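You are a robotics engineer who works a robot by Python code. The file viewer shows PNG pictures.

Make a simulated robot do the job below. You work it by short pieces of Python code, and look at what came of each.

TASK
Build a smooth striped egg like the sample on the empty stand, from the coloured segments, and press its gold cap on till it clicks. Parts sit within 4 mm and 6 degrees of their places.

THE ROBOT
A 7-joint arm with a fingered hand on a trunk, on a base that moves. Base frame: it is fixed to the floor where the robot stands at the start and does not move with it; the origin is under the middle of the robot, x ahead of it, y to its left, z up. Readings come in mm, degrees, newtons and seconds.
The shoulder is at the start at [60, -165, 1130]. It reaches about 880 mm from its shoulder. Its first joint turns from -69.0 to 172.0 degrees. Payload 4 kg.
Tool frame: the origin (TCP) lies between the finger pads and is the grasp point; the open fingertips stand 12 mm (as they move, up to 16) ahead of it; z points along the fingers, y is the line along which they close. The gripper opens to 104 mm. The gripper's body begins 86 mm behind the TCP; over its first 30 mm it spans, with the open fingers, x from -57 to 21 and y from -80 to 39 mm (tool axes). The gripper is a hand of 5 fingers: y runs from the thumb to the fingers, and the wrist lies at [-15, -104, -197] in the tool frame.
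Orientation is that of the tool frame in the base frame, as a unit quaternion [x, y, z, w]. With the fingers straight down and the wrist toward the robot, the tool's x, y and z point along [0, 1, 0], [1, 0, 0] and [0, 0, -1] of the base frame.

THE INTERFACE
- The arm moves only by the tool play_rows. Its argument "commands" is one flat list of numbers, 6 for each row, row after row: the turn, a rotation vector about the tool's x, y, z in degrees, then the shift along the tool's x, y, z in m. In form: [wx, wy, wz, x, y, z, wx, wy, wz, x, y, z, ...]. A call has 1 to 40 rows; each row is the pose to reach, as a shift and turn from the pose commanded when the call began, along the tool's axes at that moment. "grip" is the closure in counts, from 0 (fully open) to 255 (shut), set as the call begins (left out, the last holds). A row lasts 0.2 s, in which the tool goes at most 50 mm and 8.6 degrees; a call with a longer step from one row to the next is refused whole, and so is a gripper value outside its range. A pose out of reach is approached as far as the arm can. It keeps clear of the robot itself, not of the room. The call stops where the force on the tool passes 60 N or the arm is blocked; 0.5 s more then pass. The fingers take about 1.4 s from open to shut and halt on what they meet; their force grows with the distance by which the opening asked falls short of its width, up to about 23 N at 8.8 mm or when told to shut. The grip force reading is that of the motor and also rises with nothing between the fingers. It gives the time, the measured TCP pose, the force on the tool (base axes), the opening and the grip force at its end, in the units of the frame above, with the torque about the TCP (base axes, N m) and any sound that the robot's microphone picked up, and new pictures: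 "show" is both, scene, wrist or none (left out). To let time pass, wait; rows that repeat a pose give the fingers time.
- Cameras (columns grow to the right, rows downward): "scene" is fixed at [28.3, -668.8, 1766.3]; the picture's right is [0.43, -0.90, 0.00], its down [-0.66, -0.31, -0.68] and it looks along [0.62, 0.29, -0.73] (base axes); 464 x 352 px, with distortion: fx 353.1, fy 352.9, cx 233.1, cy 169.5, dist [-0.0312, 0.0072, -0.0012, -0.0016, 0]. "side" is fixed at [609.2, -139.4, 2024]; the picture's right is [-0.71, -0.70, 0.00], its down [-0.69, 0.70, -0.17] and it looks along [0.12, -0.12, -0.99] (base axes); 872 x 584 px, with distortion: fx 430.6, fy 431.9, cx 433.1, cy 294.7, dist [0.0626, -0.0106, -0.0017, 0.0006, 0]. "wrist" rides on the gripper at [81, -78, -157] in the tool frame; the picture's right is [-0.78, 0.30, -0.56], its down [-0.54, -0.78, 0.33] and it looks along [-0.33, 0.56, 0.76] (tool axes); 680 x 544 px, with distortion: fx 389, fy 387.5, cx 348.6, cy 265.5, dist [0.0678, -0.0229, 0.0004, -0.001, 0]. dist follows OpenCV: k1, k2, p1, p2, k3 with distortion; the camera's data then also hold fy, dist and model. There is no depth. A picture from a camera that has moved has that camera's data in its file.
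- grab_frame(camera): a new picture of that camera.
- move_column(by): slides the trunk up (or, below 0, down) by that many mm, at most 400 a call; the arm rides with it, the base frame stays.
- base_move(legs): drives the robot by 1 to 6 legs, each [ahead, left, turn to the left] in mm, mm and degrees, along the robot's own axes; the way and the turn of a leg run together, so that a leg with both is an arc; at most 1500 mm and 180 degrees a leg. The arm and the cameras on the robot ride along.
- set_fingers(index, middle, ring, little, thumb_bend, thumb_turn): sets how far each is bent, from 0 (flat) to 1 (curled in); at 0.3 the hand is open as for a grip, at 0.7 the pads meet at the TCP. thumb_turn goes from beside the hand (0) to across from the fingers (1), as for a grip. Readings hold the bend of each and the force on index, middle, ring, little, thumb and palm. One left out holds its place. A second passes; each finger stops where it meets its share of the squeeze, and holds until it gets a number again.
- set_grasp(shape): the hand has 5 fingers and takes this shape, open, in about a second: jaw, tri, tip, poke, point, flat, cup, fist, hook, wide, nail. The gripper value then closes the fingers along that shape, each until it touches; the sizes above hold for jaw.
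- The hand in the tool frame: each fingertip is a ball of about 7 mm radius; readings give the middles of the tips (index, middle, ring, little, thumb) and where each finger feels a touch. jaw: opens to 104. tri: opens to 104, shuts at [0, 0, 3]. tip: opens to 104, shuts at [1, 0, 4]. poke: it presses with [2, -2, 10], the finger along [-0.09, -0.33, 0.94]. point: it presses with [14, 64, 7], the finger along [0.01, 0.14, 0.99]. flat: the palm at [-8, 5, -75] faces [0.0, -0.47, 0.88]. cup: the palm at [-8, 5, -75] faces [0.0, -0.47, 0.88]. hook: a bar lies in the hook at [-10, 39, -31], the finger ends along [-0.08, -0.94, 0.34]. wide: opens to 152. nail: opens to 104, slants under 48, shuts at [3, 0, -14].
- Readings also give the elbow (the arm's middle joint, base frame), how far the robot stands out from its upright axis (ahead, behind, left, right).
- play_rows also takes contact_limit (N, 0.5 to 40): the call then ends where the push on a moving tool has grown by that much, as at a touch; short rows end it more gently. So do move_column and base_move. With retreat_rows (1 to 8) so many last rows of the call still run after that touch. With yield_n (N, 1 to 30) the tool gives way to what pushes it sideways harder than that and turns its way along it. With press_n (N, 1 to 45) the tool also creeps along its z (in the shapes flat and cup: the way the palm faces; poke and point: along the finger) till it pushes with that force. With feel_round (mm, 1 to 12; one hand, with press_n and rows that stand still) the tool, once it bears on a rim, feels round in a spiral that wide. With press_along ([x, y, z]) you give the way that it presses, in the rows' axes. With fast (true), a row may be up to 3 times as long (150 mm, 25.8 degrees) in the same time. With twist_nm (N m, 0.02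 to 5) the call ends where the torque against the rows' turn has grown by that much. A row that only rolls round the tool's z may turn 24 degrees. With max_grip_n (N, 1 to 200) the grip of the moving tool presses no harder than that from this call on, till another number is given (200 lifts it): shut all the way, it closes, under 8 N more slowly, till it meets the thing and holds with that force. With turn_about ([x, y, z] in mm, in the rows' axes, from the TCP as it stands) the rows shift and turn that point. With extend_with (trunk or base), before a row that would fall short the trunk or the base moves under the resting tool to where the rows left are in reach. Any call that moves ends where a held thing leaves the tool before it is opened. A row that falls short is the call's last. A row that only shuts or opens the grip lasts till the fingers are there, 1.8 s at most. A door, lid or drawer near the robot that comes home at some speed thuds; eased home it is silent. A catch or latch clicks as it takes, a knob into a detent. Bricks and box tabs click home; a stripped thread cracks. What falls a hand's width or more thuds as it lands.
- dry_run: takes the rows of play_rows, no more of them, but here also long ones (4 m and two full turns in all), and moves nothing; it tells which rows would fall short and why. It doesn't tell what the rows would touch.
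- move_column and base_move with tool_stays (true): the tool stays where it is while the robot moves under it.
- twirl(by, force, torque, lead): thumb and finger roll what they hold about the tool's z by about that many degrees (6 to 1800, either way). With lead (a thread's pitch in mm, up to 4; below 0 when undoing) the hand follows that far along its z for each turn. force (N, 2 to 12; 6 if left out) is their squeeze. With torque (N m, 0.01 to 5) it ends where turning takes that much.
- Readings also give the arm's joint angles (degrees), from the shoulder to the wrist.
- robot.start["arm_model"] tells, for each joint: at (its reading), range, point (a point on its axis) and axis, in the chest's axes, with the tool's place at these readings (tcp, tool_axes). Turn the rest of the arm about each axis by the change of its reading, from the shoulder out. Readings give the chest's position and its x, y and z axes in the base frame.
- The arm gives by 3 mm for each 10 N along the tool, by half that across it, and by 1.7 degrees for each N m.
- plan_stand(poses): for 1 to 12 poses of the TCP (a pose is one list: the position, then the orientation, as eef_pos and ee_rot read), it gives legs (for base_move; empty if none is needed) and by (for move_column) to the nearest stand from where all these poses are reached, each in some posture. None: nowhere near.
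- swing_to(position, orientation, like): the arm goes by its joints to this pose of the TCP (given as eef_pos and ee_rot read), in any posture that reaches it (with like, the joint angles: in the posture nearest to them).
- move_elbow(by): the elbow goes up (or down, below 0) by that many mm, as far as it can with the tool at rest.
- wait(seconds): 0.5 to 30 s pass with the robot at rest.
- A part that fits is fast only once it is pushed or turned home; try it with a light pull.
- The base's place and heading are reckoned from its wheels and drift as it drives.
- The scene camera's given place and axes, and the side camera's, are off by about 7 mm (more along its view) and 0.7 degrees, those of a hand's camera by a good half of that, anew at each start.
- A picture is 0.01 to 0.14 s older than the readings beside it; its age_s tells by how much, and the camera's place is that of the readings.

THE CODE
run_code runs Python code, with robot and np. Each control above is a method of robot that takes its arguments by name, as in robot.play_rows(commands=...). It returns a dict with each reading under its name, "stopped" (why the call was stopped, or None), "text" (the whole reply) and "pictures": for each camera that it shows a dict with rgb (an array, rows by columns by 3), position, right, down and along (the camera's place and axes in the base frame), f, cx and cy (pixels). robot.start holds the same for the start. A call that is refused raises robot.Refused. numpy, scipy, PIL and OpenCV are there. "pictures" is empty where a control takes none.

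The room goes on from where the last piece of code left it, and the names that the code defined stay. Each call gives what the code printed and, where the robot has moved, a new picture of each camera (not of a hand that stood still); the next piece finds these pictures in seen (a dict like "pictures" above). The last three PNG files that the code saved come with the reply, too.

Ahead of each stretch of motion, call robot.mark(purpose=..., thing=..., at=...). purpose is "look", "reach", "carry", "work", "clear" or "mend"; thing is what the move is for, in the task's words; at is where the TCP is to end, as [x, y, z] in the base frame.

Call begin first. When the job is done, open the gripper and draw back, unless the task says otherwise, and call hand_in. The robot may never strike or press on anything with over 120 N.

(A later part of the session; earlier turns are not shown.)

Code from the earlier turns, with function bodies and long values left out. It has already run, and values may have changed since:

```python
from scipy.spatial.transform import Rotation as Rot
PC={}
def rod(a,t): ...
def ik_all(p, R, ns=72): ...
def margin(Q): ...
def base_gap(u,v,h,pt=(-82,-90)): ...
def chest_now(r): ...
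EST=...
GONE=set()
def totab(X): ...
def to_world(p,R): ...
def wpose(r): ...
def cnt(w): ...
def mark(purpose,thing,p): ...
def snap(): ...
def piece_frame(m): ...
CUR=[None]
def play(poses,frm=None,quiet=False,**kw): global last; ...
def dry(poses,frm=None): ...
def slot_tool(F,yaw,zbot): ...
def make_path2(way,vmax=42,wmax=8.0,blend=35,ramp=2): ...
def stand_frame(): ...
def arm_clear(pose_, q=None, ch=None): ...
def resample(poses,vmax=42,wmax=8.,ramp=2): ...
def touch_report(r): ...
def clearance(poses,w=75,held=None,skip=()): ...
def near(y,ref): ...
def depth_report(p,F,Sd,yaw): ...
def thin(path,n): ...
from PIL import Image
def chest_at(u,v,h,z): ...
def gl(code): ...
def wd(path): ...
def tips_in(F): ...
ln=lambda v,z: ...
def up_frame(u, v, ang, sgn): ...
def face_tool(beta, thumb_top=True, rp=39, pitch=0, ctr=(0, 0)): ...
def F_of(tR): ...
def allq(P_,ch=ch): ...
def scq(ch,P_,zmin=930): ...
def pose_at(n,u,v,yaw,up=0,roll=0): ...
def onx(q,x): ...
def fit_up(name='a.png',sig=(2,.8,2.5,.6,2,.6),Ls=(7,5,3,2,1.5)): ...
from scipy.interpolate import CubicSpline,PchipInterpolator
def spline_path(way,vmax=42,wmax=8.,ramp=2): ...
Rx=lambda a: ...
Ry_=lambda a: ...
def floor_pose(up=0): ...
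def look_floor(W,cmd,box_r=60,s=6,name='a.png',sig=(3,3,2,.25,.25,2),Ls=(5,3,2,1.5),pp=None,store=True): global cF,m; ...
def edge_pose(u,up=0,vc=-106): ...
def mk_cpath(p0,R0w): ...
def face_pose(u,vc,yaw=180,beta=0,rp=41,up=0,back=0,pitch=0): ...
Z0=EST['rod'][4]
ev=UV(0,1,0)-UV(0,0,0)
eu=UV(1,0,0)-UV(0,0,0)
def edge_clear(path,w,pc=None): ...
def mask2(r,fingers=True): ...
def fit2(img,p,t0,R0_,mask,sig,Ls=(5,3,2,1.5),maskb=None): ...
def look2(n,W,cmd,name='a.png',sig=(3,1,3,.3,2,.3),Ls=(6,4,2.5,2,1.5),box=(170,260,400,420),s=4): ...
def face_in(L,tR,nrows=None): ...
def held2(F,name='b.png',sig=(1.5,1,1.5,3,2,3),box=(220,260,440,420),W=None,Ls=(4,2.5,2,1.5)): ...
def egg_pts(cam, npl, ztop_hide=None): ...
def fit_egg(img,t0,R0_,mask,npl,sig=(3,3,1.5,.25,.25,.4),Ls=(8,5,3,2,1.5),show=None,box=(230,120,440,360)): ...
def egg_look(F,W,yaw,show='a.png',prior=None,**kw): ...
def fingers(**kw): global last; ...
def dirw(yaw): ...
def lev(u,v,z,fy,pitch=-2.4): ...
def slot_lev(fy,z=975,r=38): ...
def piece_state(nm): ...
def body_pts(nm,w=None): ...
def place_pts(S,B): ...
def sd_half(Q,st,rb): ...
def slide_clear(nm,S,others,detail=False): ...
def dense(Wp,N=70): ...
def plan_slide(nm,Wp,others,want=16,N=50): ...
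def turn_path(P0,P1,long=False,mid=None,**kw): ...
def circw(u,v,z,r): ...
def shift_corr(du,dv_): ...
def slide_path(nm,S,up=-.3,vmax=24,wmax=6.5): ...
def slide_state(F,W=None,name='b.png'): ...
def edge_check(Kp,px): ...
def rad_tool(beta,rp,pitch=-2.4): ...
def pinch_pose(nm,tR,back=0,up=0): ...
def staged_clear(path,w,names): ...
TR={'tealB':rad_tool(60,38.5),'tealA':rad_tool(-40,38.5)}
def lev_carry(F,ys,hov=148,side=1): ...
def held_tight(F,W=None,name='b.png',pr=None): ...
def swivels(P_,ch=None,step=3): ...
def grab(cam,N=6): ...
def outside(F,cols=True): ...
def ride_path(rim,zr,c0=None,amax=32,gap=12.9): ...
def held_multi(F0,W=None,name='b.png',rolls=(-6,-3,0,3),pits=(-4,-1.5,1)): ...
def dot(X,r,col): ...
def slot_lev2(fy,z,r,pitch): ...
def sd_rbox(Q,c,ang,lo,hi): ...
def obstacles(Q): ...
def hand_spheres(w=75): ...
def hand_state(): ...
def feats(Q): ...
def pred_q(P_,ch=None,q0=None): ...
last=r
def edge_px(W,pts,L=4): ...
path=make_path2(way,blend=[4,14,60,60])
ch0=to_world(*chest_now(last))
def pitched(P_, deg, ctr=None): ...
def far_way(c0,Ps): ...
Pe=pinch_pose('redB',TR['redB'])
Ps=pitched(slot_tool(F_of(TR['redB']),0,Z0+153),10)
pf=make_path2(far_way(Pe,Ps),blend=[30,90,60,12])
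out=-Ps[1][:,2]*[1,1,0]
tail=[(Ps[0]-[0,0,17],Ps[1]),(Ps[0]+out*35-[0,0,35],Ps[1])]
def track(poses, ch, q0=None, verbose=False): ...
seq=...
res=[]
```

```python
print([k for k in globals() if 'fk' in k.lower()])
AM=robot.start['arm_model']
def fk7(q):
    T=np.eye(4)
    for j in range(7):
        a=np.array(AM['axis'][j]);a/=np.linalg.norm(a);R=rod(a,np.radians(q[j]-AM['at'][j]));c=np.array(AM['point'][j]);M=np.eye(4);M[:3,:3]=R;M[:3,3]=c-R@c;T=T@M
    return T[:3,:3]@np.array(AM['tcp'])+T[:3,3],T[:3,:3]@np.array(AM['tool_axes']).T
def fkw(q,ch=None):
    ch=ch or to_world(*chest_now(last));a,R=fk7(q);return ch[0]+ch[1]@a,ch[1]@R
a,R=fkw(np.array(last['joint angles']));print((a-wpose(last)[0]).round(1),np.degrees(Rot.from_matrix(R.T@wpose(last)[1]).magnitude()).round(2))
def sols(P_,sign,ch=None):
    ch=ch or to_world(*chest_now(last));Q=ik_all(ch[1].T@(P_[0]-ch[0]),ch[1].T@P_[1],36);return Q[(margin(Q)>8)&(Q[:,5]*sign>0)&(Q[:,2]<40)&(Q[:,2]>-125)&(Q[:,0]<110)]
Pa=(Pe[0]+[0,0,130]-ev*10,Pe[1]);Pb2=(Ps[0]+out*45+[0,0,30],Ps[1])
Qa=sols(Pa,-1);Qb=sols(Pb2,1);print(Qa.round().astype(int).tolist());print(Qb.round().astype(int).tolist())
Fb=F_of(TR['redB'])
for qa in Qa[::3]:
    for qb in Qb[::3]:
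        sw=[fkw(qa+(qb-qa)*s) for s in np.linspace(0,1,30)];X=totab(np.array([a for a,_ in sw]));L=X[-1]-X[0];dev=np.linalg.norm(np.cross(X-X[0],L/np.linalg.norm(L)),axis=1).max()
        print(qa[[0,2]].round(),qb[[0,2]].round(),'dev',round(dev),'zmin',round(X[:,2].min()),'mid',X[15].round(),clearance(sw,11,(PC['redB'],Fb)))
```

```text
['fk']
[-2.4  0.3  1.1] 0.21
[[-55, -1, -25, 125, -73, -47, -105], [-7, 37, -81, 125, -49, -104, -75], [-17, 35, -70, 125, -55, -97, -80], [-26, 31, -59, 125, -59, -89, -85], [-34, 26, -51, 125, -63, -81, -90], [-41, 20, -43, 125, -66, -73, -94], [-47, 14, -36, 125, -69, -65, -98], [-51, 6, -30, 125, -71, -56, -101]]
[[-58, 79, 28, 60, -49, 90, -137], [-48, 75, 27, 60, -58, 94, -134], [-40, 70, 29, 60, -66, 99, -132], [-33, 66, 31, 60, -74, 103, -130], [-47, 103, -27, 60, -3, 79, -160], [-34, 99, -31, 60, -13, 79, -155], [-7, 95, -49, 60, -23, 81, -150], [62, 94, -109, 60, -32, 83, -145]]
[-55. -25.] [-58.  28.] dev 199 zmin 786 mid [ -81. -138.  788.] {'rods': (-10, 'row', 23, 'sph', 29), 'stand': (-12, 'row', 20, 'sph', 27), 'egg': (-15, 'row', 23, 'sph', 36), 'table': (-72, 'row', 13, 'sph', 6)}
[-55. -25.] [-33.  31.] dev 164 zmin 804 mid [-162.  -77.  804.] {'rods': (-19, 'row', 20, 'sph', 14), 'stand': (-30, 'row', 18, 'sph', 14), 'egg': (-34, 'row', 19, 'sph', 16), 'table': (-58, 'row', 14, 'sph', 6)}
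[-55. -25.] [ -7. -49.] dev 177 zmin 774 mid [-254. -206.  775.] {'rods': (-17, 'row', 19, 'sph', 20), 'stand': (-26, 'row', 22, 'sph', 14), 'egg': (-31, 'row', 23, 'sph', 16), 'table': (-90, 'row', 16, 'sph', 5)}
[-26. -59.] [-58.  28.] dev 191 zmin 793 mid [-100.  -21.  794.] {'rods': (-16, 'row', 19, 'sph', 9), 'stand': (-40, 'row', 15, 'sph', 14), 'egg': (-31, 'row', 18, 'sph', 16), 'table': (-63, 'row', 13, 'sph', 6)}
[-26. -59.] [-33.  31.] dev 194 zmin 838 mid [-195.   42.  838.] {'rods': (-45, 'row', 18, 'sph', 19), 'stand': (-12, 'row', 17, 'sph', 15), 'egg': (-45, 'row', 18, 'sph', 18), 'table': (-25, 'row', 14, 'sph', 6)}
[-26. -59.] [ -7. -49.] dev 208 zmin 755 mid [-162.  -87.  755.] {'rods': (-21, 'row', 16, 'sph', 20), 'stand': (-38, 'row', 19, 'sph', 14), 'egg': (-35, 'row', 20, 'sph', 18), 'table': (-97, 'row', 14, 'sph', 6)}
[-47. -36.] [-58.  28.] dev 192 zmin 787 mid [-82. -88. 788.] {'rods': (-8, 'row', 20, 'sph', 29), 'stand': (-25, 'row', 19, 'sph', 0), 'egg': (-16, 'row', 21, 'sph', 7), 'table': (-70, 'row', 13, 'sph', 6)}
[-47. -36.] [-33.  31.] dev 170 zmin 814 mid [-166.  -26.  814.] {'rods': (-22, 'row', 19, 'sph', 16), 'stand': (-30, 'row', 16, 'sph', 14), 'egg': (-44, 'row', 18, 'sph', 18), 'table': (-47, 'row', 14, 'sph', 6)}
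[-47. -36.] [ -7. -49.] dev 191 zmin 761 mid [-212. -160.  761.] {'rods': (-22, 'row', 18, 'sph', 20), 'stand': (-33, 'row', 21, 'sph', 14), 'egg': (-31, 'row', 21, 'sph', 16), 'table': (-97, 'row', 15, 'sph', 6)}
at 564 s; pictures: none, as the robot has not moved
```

```python
def spin_path(keys,vmax=42,wmax=8.2,ramp=2,N=240):
    # keys: (u,v,z,fy,pitch), smooth through all
    Kk=np.array(keys,float);d=np.maximum(np.linalg.norm(np.diff(Kk[:,:3],axis=0),axis=1),np.linalg.norm(np.diff(Kk[:,3:],axis=0),axis=1)*vmax/wmax)+1e-3;s=np.r_[0,np.cumsum(d)]
    X=PchipInterpolator(s,Kk)(np.linspace(0,s[-1],N));return [lev(*x) for x in X]
def key_of(P_,ref):
    z=P_[1][:,2];x=P_[1][:,0];h=np.cross(x,[0,0,1.]);fy=np.degrees(np.arctan2(-(h@eu),h@ev));return [*totab(P_[0]),near(fy,ref),np.degrees(np.arctan2(z[2],-z@h))]
def fit_ends(L,P0,P1):
    # blends the true first and last orientation into a dense path
    d0=Rot.from_matrix(L[0][1].T@P0[1]).as_rotvec();d1=Rot.from_matrix(L[-1][1].T@P1[1]).as_rotvec();s=np.linspace(0,1,len(L))
    return [(a,R@Rot.from_rotvec(d0*(1-t)+d1*t).as_matrix()) for (a,R),t in zip(L,s)]
def far_keys(P0,P1):
    k0=key_of(P0,180);k1=key_of(P1,-60)
    return [k0,[k0[0],k0[1],k0[2]+45,k0[3],k0[4]],[-250,-70,905,160,-28],[-215,10,960,110,-50],[-120,40,1050,35,-56],[0,30,1075,-25,-45],[k1[0],k1[1],k1[2]+25,k1[3],k1[4]-3],k1]
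print(np.round(key_of(Pe,180),1),np.round(key_of(Ps,-60),1))
pf=resample(fit_ends(spin_path(far_keys(Pe,Ps)),Pe,Ps),42,8.2,2);print(len(pf),wd(pf[::3]),clearance(pf[3:],11,(PC['redB'],Fb),skip=('table',)))
print(dry(thin(path,5)+[Pe]+thin(pf,26)+tail)[:600]);print(track(thin(pf,30)+tail,ch0))
```

```text
[-265.  -153.1  806.8  182.    -2.4] [ 30.7  15.  996.3 -61.1 -12.4]
38 [450, 360, 336, 355, 377, 383, 383, 383, 389, 414, 447, 490, 553] {'rods': (7, 'row', 34, 'sph', 36), 'egg': (21, 'row', 34, 'sph', 4)}
every row is in reach
(-98, None)
at 564 s; pictures: scene, wrist, side
```

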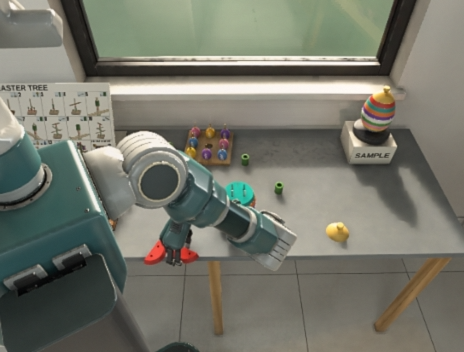

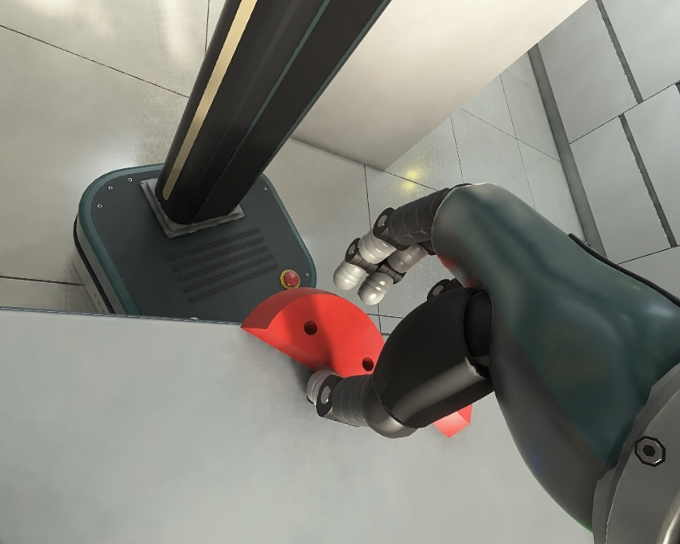

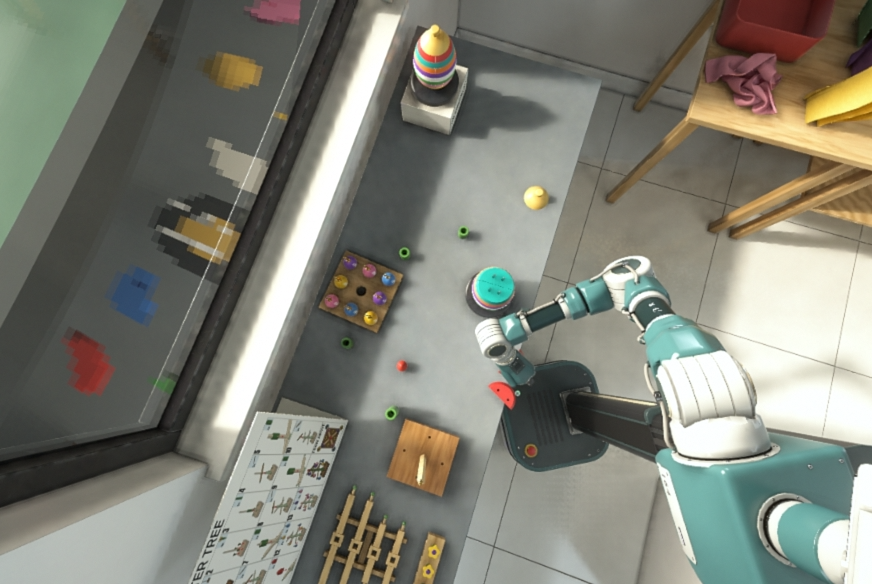

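```python
mark('clear','red segment',path[2][0]);r=play(path[:3])
if not r['stopped']:
    n='redB';p=PC[n];mark('reach','red segment',pinch_pose(n,TR[n])[0]);r=play(path[3:],grip=cnt(32))
    W=snap();L1=look2(n,W,CUR[0],box=(230,270,420,410),s=5)
```

```text
t 565.4 stop None tcp [-179.8 -152.3  855.5] yaw 157.2 err [ 0.3 -2.1 -0.1] F [0.0, -0.1, -0.2] w 42.9 ff [0.0, 0.1, 0.0, 0.0, 0.1, 0.1] q [ -27   37   -4  118   58  -92 -109] {}
t 569.1 stop None tcp [-261.5 -196.1  805.5] yaw 179.0 err [-0.  -2.3 -1.3] F [0.4, 0.4, -0.4] w 31.6 ff [0.0, 0.1, 0.1, 0.0, 0.0, 0.1] q [-36  15 -44  96 -74 -65 -72] {}
redB shift [-0.7  3.5 -0.3] dyaw -0.63 n 183 183 med 0.09 sd [0.13 0.13 0.37 0.09 0.27 0.08]
at 569 s; pictures: scene, wrist, side, a.png
```

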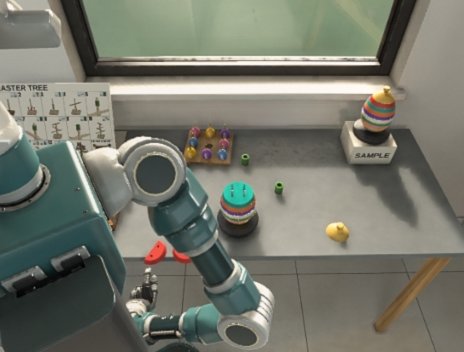

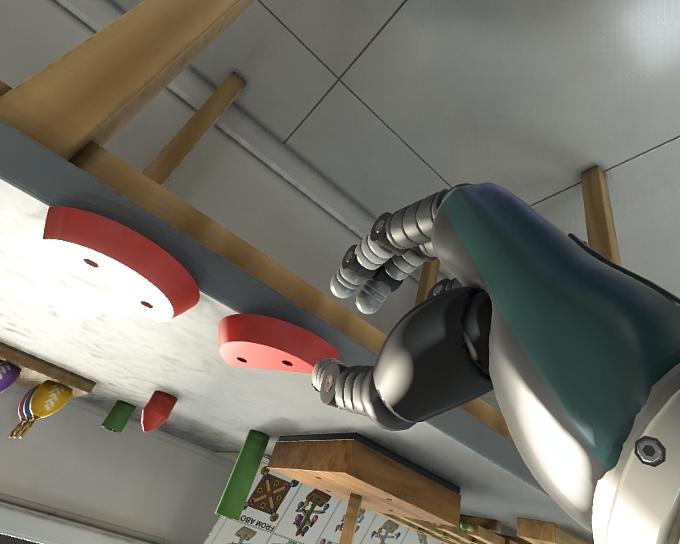

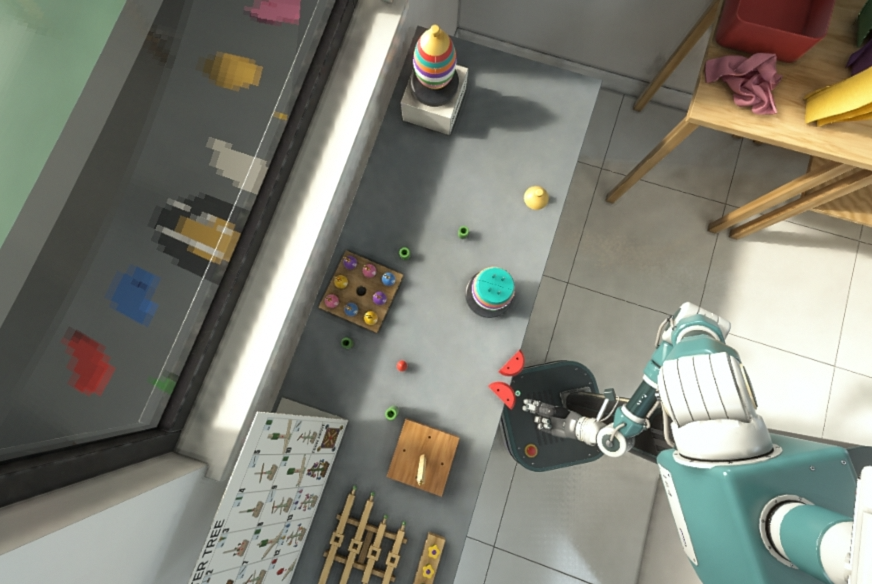

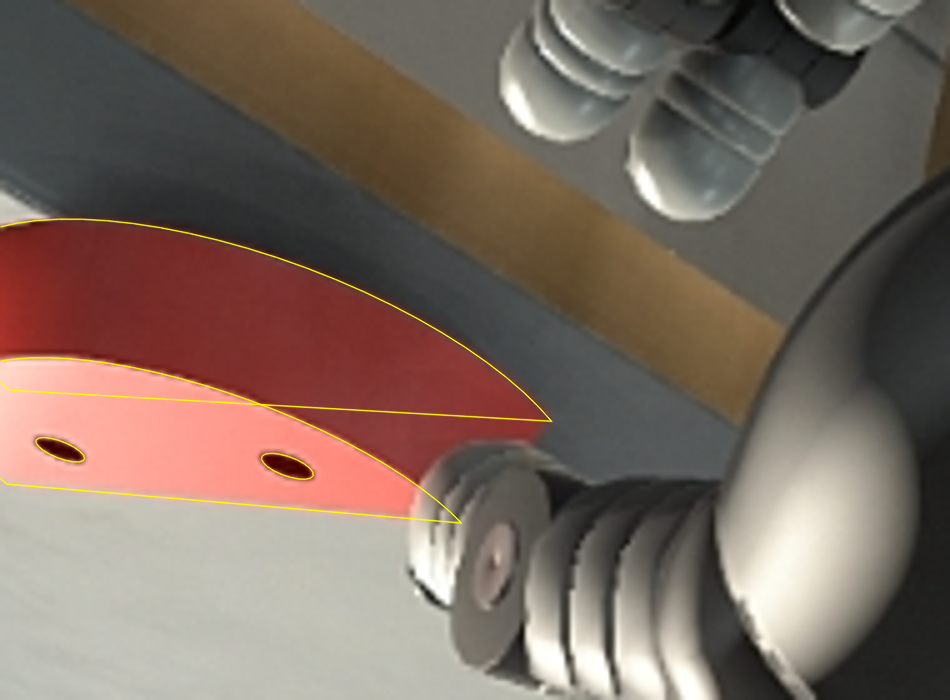

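```python
PC[n]['c']=L1['c'];PC[n]['m']=L1['m'];r=face_in(L1,TR[n]);W=snap()
L2=look2(n,W,CUR[0],box=(230,270,420,410),s=5,Ls=(4,2.5,2,1.5));ti=tips_in(L2);print(ti.round(1),np.hypot(ti[:,0],ti[:,1]).round(1))
```

```text
t 571.8 stop None tcp [-266.7 -150.5  805.2] yaw -172.6 err [-1.   0.1 -1.1] F [-0.2, 0.1, 0.0] w 31.6 ff [0.0, 0.0, 0.1, 0.0, 0.1, 0.1] q [-32  16 -41  97 -68 -63 -77] {}
redB shift [ 0.8 -1.5  0.8] dyaw -0.06 n 189 187 med 0.11 sd [0.11 0.11 0.24 0.09 0.21 0.08]
[[-25.2  24.   30.9]
 [-33.2   8.2  31.1]
 [-28.4  14.7 -15.7]] [34.8 34.2 32. ]
at 572 s; pictures: scene, wrist, side, a.png
```

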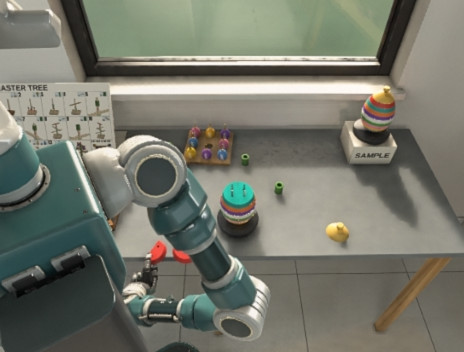

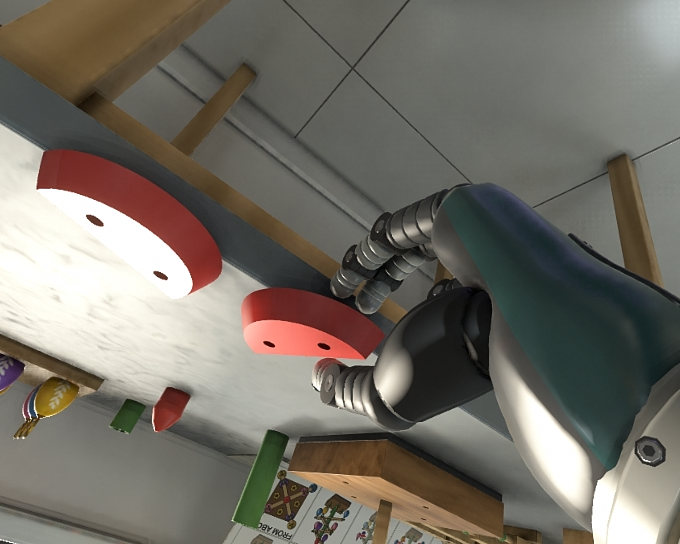

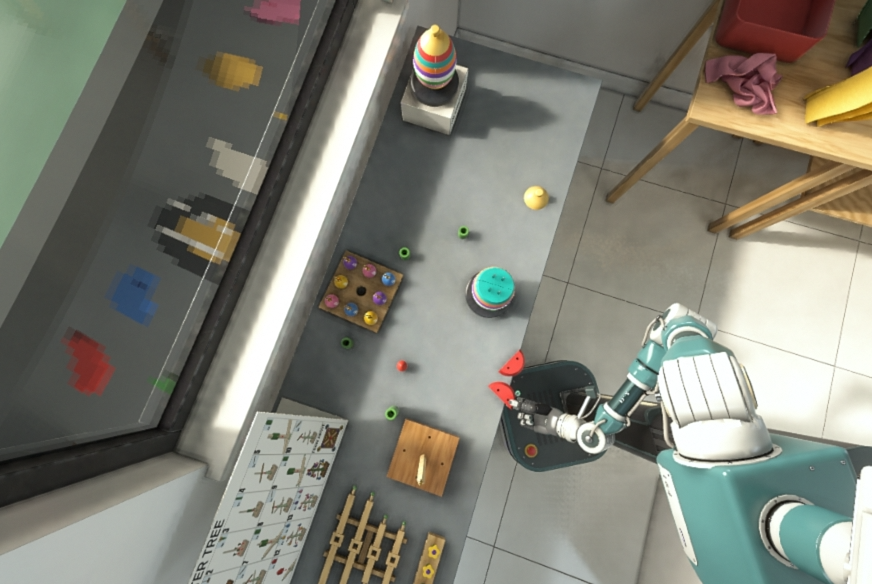

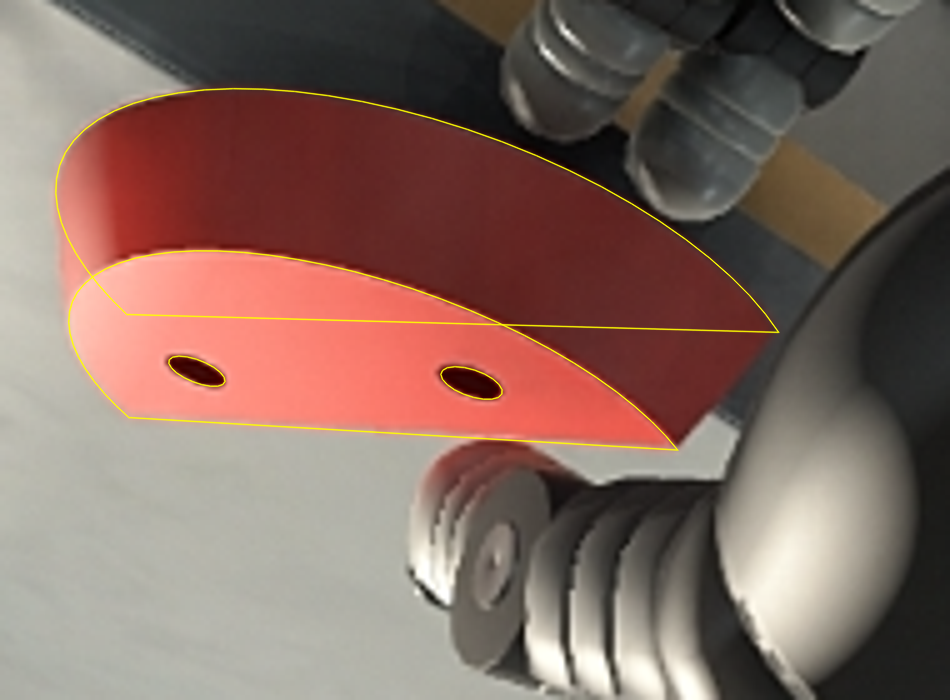

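```python
r=play([CUR[0]]*6,grip=cnt(1),max_grip_n=15);touch_report(r);F=held_multi(L2);ti=tips_in(F);print(np.hypot(ti[:,0],ti[:,1]).round(1))
```

```text
t 574.3 stop None tcp [-266.8 -150.5  805.7] yaw -172.6 err [-1.1  0.2 -0.6] F [-0.2, -0.3, 0.7] w 7.0 ff [8.2, 6.2, 0.1, 0.0, 15.2, 0.1] q [-32  16 -41  97 -68 -63 -77] {'mean force': [0.1, -0.2, 0.43], 'touch': [[8.8, 5.3, 4.0], [-7.9, 6.4, 3.1], None, None, [-0.8, -9.0, 2.2]]}
 touch 0 [8.8, 5.3, 4.0] dist 4.5 down -81.0; touch 1 [-7.9, 6.4, 3.1] dist 4.3 down -85.0; touch 4 [-0.8, -9.0, 2.2] dist 4.5 down 72.0;
[142, 142, 141, 141, 141, 141, 141, 141, 141, 140, 140, 140]
held [-0.3 -9.6 35.5] moved [-0.6 -0.  -0. ] turned(tool axes) [ 0.1 -1.1 -2.7] 150 142 tips [[-24.7, 23.0, 18.3], [-33.7, 8.0, 18.4], [-28.2, 15.3, -5.2]]
[33.7 34.6 32.1]
at 574 s; pictures: scene, wrist, side, b.png
```

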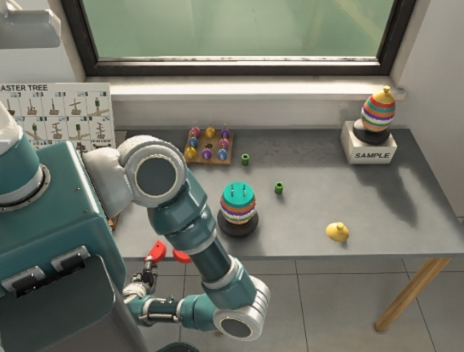

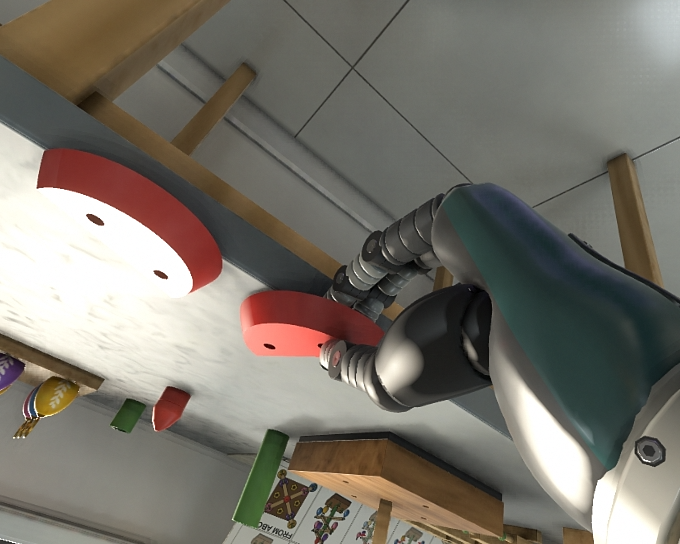

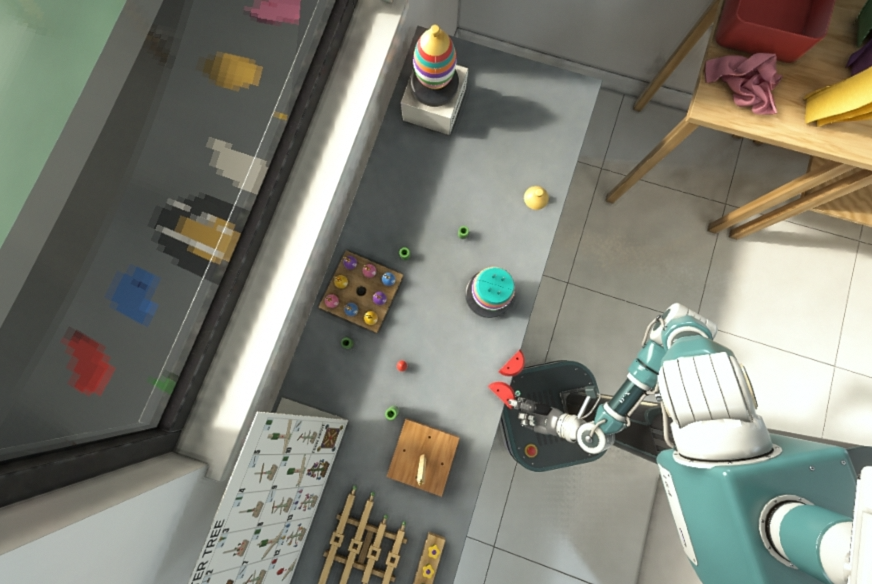

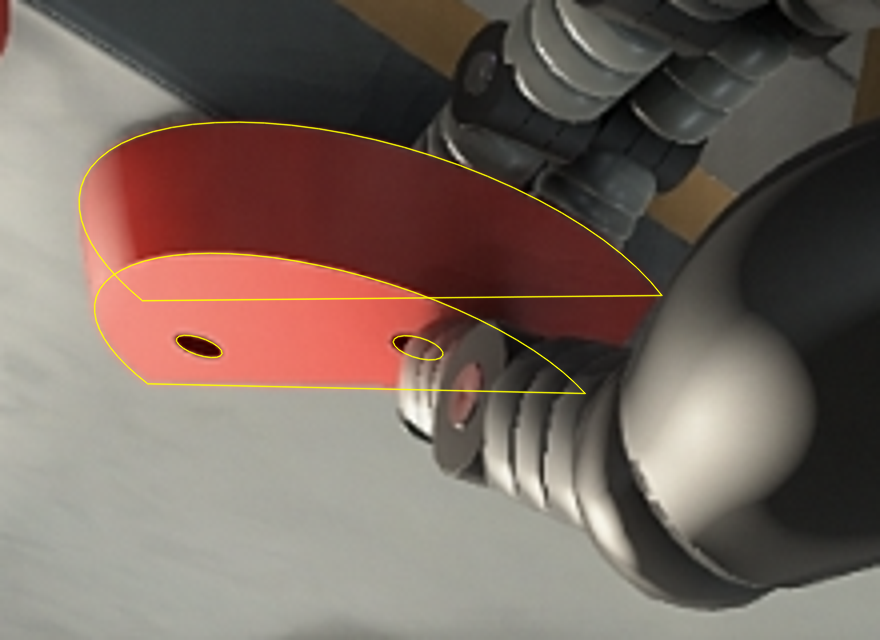

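```python
def tilt_slot(F,yaw,tilt,zlow,Sw=None,bias=0):
    # world pose of the tool: the half over its slot, dipped by tilt away from the hand; zlow: height of the lower hole's mouth
    ts,Rs_=Sw or stand_frame();a=np.radians(yaw);Rp=Rs_@piece_frame(np.array([-np.sin(a),np.cos(a),0]));up=Rs_[:,2];R=Rp@F['R'].T
    fw=R[:,2]-up*(R[:,2]@up);fw/=np.linalg.norm(fw);dR=rod(np.cross(up,fw),np.radians(tilt));R=dR@R
    Hh=np.array([R@(F['t']+F['R']@[s*p['half'],p['off'],14]) for s in(-1,1)]);ctr=ts+Rp@[0,p['off'],0]
    t=ctr-Hh.mean(0)-fw*bias;t+=up*(zlow-((t+Hh-ts)@up).min());return t,R
Pe=CUR[0];Ps=tilt_slot(F,0,10,150);print(np.round(key_of(Ps,-60),1))
pf=resample(fit_ends(spin_path(far_keys(Pe,Ps)),Pe,Ps),42,8.2,2);out=-Ps[1][:,2]*[1,1,0];tail=[(Ps[0]-[0,0,22],Ps[1]),(Ps[0]+out*35-[0,0,40],Ps[1])]
d=dry(pf[:38]+tail) if len(pf)<=38 else dry(thin(pf,38)+tail);print(len(pf),d[:300],clearance(pf[2:],11,(p,F),skip=('table',)),staged_clear(pf[:6],11,('redA',)))
if 'every row' in d and len(pf)<=40:
    mark('carry','red segment',tilt_slot(F,0,10,128)[0]);r=play(pf);touch_report(r);GONE.add(n);print('elbow',totab(to_world(np.array(r['elbow']),np.eye(3))[0]).round())
    W=snap();F=held_multi(F,W,rolls=(-2,0,2.5),pits=(-2,0,2));Sd,pt,Rt=egg_look(F,W,0)
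```

```text
[  29.2   13.2 1000.2  -62.8  -12.8]
38 every row is in reach {'rods': (10, 'row', 35, 'sph', 0), 'egg': (23, 'row', 35, 'sph', 6)} [7, 29, 43, 46, 55, 67]
t 583.0 stop None tcp [  28.3   13.4 1003.7] yaw -74.6 err [-0.3  1.   3.5] F [0.6, 0.5, -0.9] w 6.9 ff [8.6, 6.1, 0.0, 0.0, 14.4, 0.0] q [-39  60  35  75 103 -99  61] {'touch': [[8.8, 4.5, 4.2], [-7.3, 5.8, 2.5], None, None, [0.9, -9.2, 3.1]]}
 touch 0 [8.8, 4.5, 4.2] dist 5.6 down -79.0; touch 1 [-7.3, 5.8, 2.5] dist 4.8 down -85.0; touch 4 [0.9, -9.2, 3.1] dist 3.9 down 76.0;
elbow [ 150. -231. 1231.]
[148, 148, 148, 147, 147, 147, 147, 147, 146]
held [ 0.4 -9.4 35.8] moved [0.6 0.3 0.3] turned(tool axes) [-1.3 -0.7  1.3] 149 148 tips [[-24.6, 21.1, 18.7], [-33.1, 7.9, 18.9], [-28.7, 16.0, -4.5]]
stand [ 0.2  -1.77 -0.95  0.16  0.18  0.36] 180 122 [0.33 0.37 0.6  0.19 0.19 0.35] {5: (42, -0.78, 0.81), 6: (40, 0.92, 0.92), 7: (39, 0.02, 0.11), 8: (45, -0.27, 0.27), 30: (8, -0.25, 0.33), 32: (6, 0.66, 0.98)}
holes from tips (along, out, down) [array([  1.26,   2.06, -22.69]), array([  0.57,   2.08, -15.68])] tilt [ -3.8 -11.2  -0.3]
at 583 s; pictures: scene, wrist, side, b.png, a.png
```

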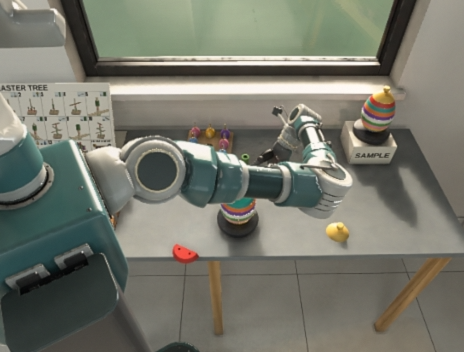

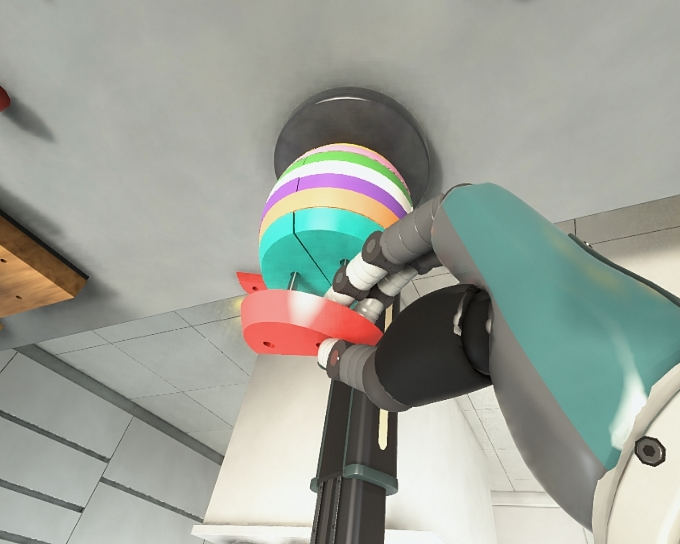

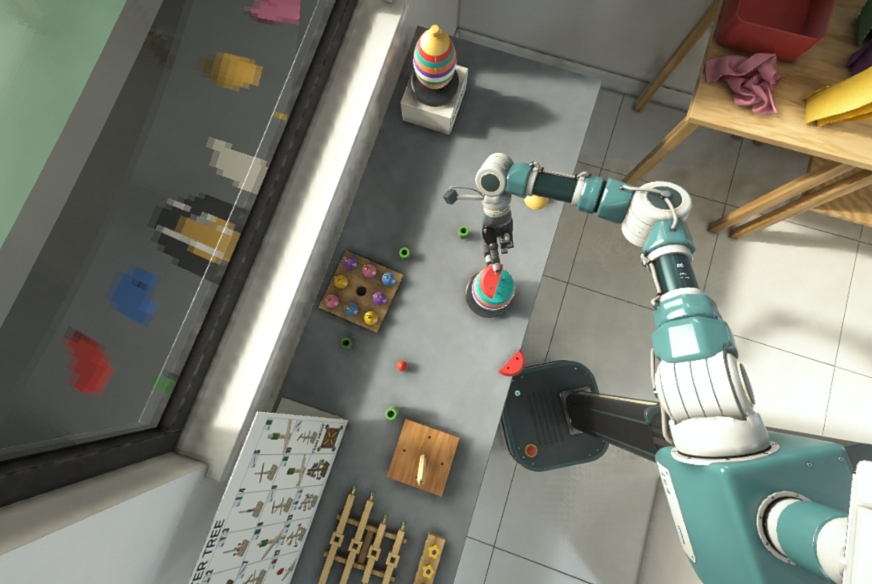

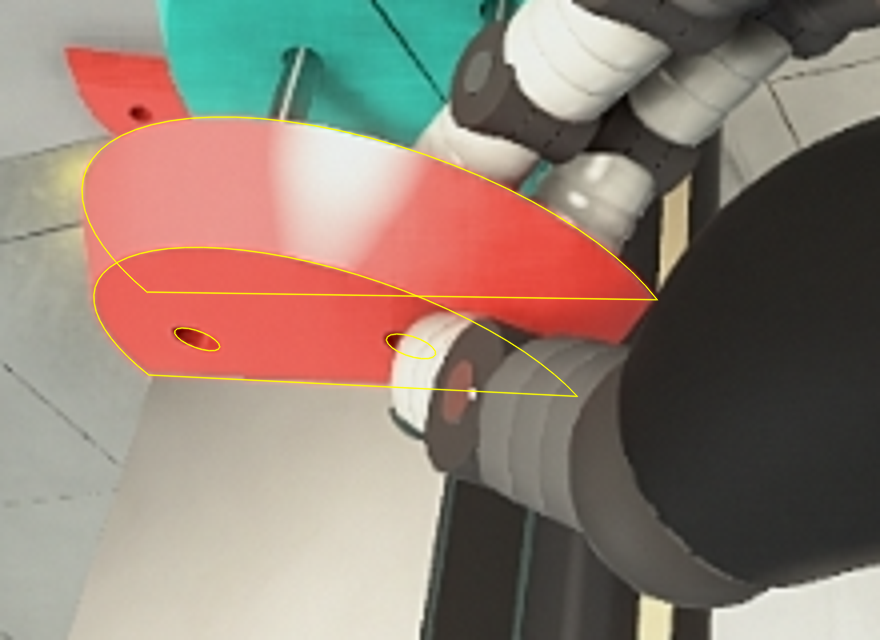

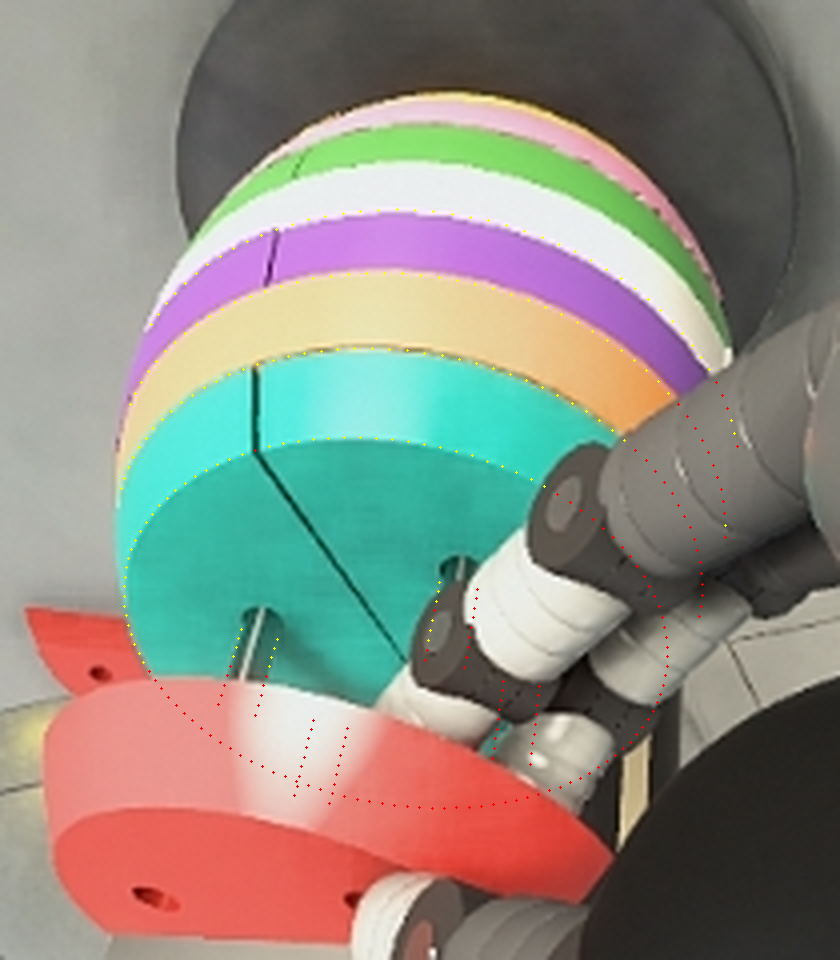

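```python
import inspect
print(EST)
outside(F)
```

```text
{'side': array([-0.501943  ,  2.59199572, -4.35951353, -0.05529975,  0.11899985,  0.04425348]), 'scene': array([ 2.8568186 , -2.59980822,  1.77473779, -0.32608874,  0.10923789,  0.19911877]), 'he': array([-1.40869911,  2.10722961, -4.14280081, -0.43688208,  0.16883401,  0.11262377]), 'zt': 813.7, 'rod': array([ 641.56885905, -398.00815695,   26.56243498,  972.2       ,  836.2       ]), 'D': {0: array([0., 0., 0.]), 1: array([ 8.96540507, -5.78316637, -0.23320484]), 2: array([12.87685661, -8.94341067, -1.08090135]), 3: array([ 6.96540507, -4.98316637, -0.23320484]), 4: array([ 9.87807865, -7.43598773, -0.23320484]), 5: array([ 7.85877646, -4.53384737, -0.23320484])}}
at 583 s; pictures: a.png, b.png
```

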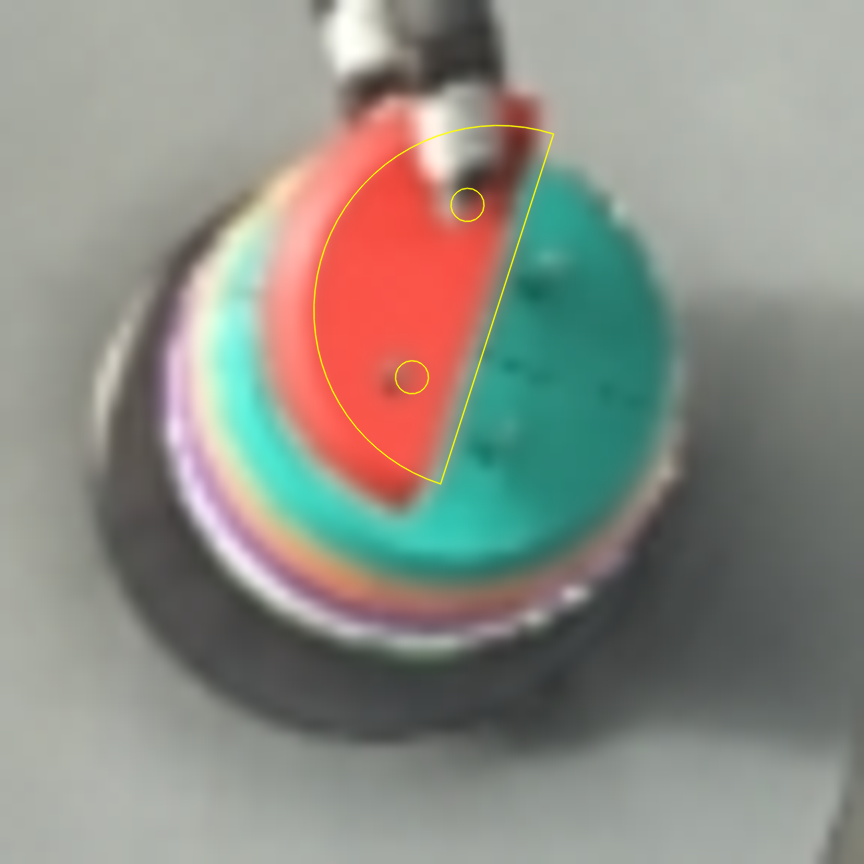

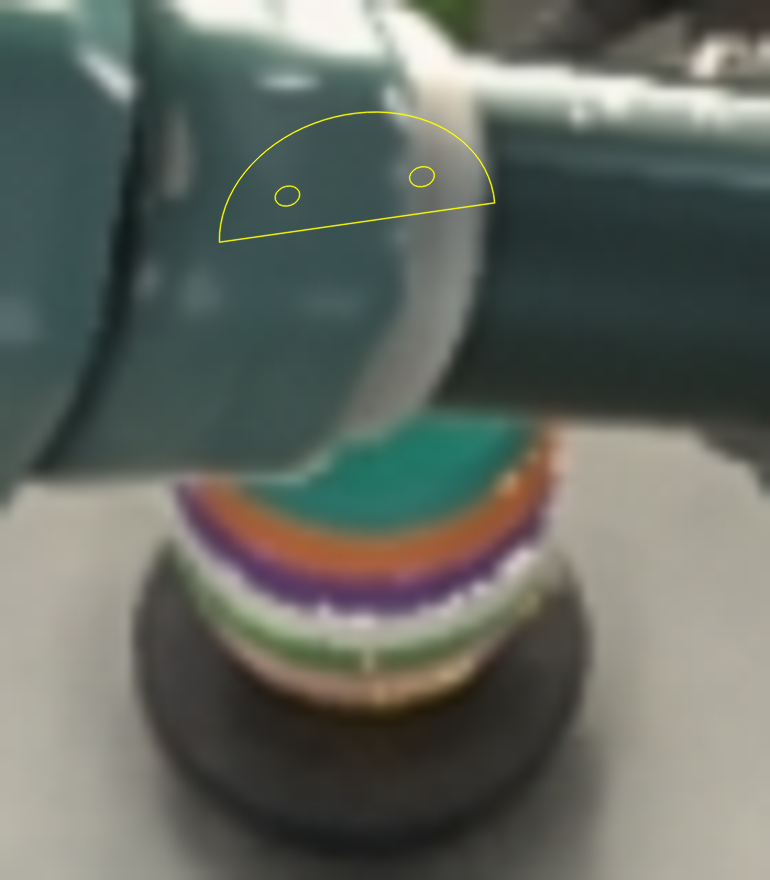

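```python
W=snap();Sd,pt,Rt=egg_look(F,W,0)
Sw=(pt+Rt@Sd['t'],Rt@Sd['R'])
zs=[146,141.5,139,137.3,135.8,134.3,132.8,131.2,129.6,128]
path=[tilt_slot(F,0,10,z,Sw=Sw) for z in zs]
print(dry(path,(pt,Rt)))
for t,R in [path[0],path[-1]]:
    Hh=np.array([Sw[1].T@(t+R@(F['t']+F['R']@[s*p['half'],p['off'],14])-Sw[0]) for s in(-1,1)]);print('holes',Hh.round(1))
    for k in (0,1,4):
        a=Sw[1].T@(t+R@np.array(last['fingertips'][k])-Sw[0]);print(k,a.round(1),round(np.hypot(*a[:2]),1))
    print(totab(t).round(1),(t-pt).round(1))
print(arm_clear(path[-1]))
Image.fromarray(W['rgb']).save('b.png')
```

```text
stand [ 0.19 -1.77 -0.96  0.15  0.18  0.37] 180 121 [0.33 0.38 0.61 0.19 0.2  0.35] {5: (42, -0.78, 0.82), 6: (40, 0.91, 0.91), 7: (39, 0.02, 0.13), 8: (45, -0.28, 0.28), 30: (8, -0.26, 0.3), 32: (6, 0.66, 0.99)}
holes from tips (along, out, down) [array([  1.24,   2.07, -22.7 ]), array([  0.56,   2.09, -15.7 ])] tilt [ -3.8 -11.2  -0.3]
every row is in reach
holes [[ 17.8  11.9 151.6]
 [-17.8  12.1 146. ]]
0 [ 25.   21.2 148.6] 32.8
1 [ 33.4   8.  148.8] 34.4
4 [ 25.4  14.3 171.8] 29.2
[ 29.9  10.9 994.7] [-1.4 -2.2 -7.6]
holes [[ 17.8  11.9 133.6]
 [-17.8  12.1 128. ]]
0 [ 25.   21.2 130.6] 32.8
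1 [ 33.4   8.  130.8] 34.4
4 [ 25.4  14.3 153.8] 29.2
[ 29.9  11.  976.7] [ -1.4  -2.2 -25.6]
[(1145, 155, 'rods'), (1217, 145, 'rods'), (1256, 160, 'rods'), (1295, 172, 'rods'), (1329, 179, 'rods'), (1358, 181, 'egg'), (1385, 181, 'egg')]
at 583 s; pictures: scene, wrist, side, a.png, b.png
```

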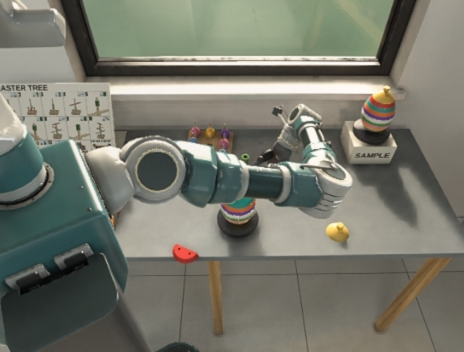

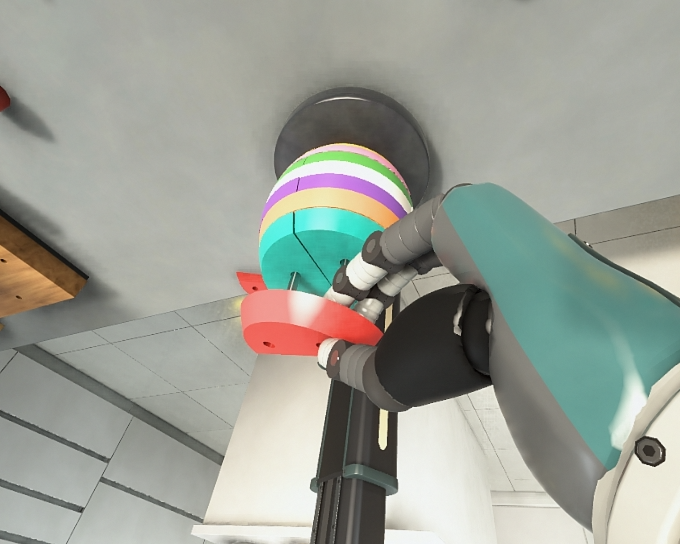

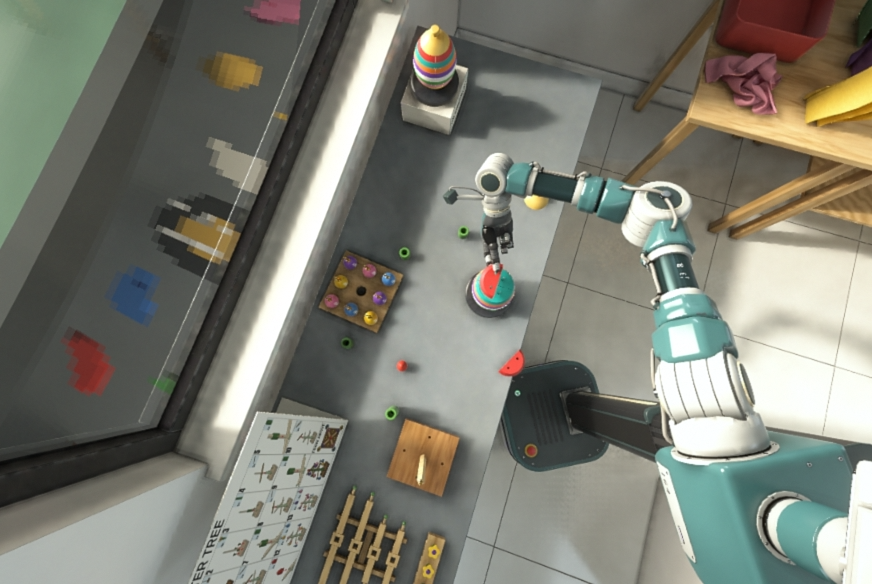

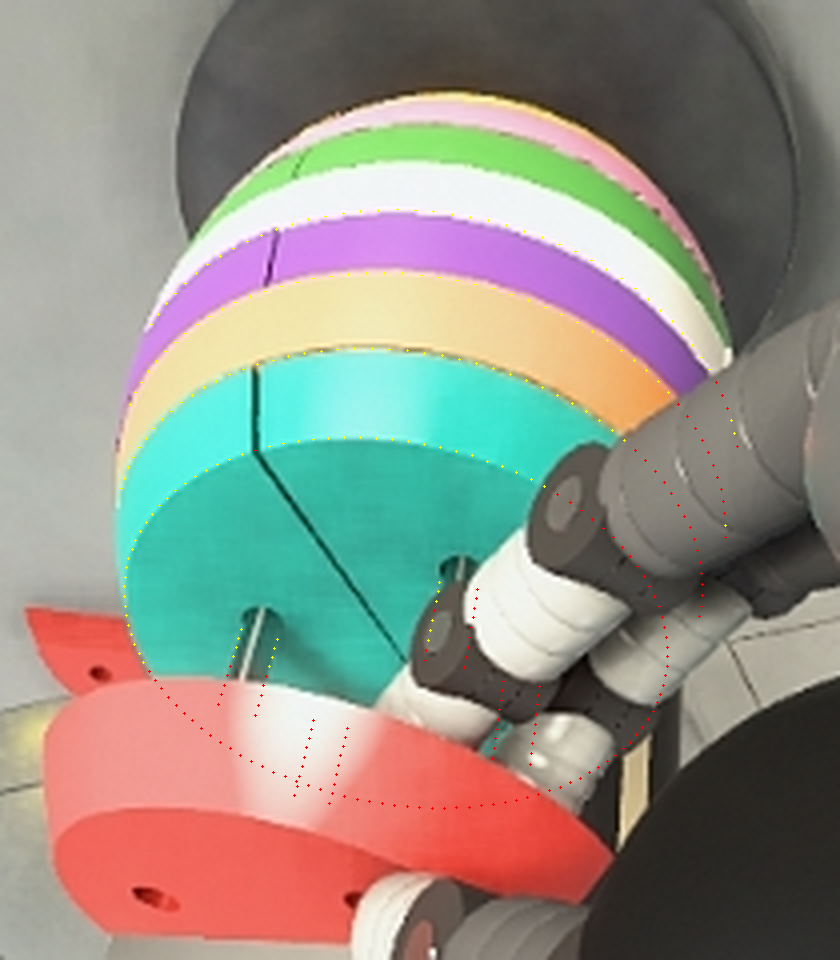

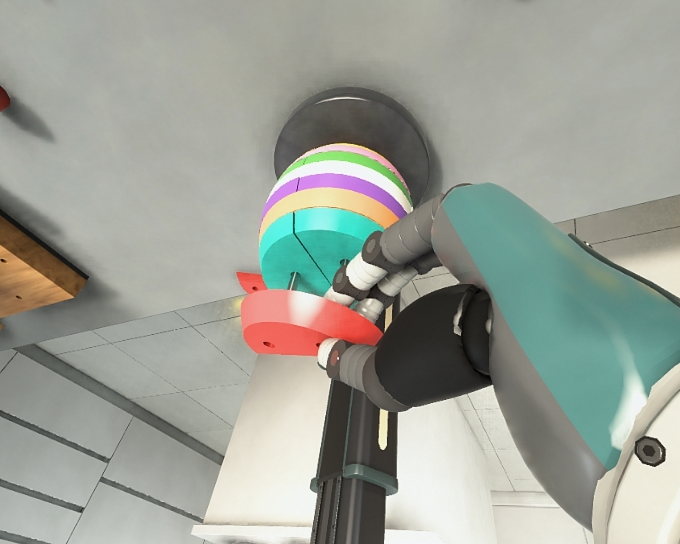

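```python
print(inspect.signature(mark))
mark('carry','red segment',path[-1][0])
r=play(path,frm=(pt,Rt),contact_limit=3.5);touch_report(r)
W=snap();F2=F
Sd2,pt2,Rt2=egg_look(F,W,0)
depth_report(p,F,Sd2,0)
```

```text
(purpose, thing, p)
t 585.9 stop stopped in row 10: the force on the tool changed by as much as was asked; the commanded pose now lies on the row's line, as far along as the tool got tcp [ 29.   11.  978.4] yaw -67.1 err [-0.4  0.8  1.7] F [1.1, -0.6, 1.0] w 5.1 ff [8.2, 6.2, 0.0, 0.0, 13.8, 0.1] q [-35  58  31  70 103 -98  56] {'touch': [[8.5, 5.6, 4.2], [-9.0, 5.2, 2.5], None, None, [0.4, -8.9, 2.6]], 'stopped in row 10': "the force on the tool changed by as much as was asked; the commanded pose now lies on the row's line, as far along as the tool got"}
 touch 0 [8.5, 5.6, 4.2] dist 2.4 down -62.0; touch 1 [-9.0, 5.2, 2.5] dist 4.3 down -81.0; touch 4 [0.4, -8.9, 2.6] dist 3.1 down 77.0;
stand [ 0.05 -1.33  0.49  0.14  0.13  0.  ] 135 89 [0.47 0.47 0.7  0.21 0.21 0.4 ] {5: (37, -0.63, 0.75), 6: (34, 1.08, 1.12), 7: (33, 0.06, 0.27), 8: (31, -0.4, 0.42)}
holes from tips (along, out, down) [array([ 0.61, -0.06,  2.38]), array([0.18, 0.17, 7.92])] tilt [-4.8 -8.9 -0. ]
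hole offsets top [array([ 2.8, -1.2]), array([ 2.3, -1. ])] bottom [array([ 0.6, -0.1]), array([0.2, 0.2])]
at 586 s; pictures: scene, wrist, side, a.png
```

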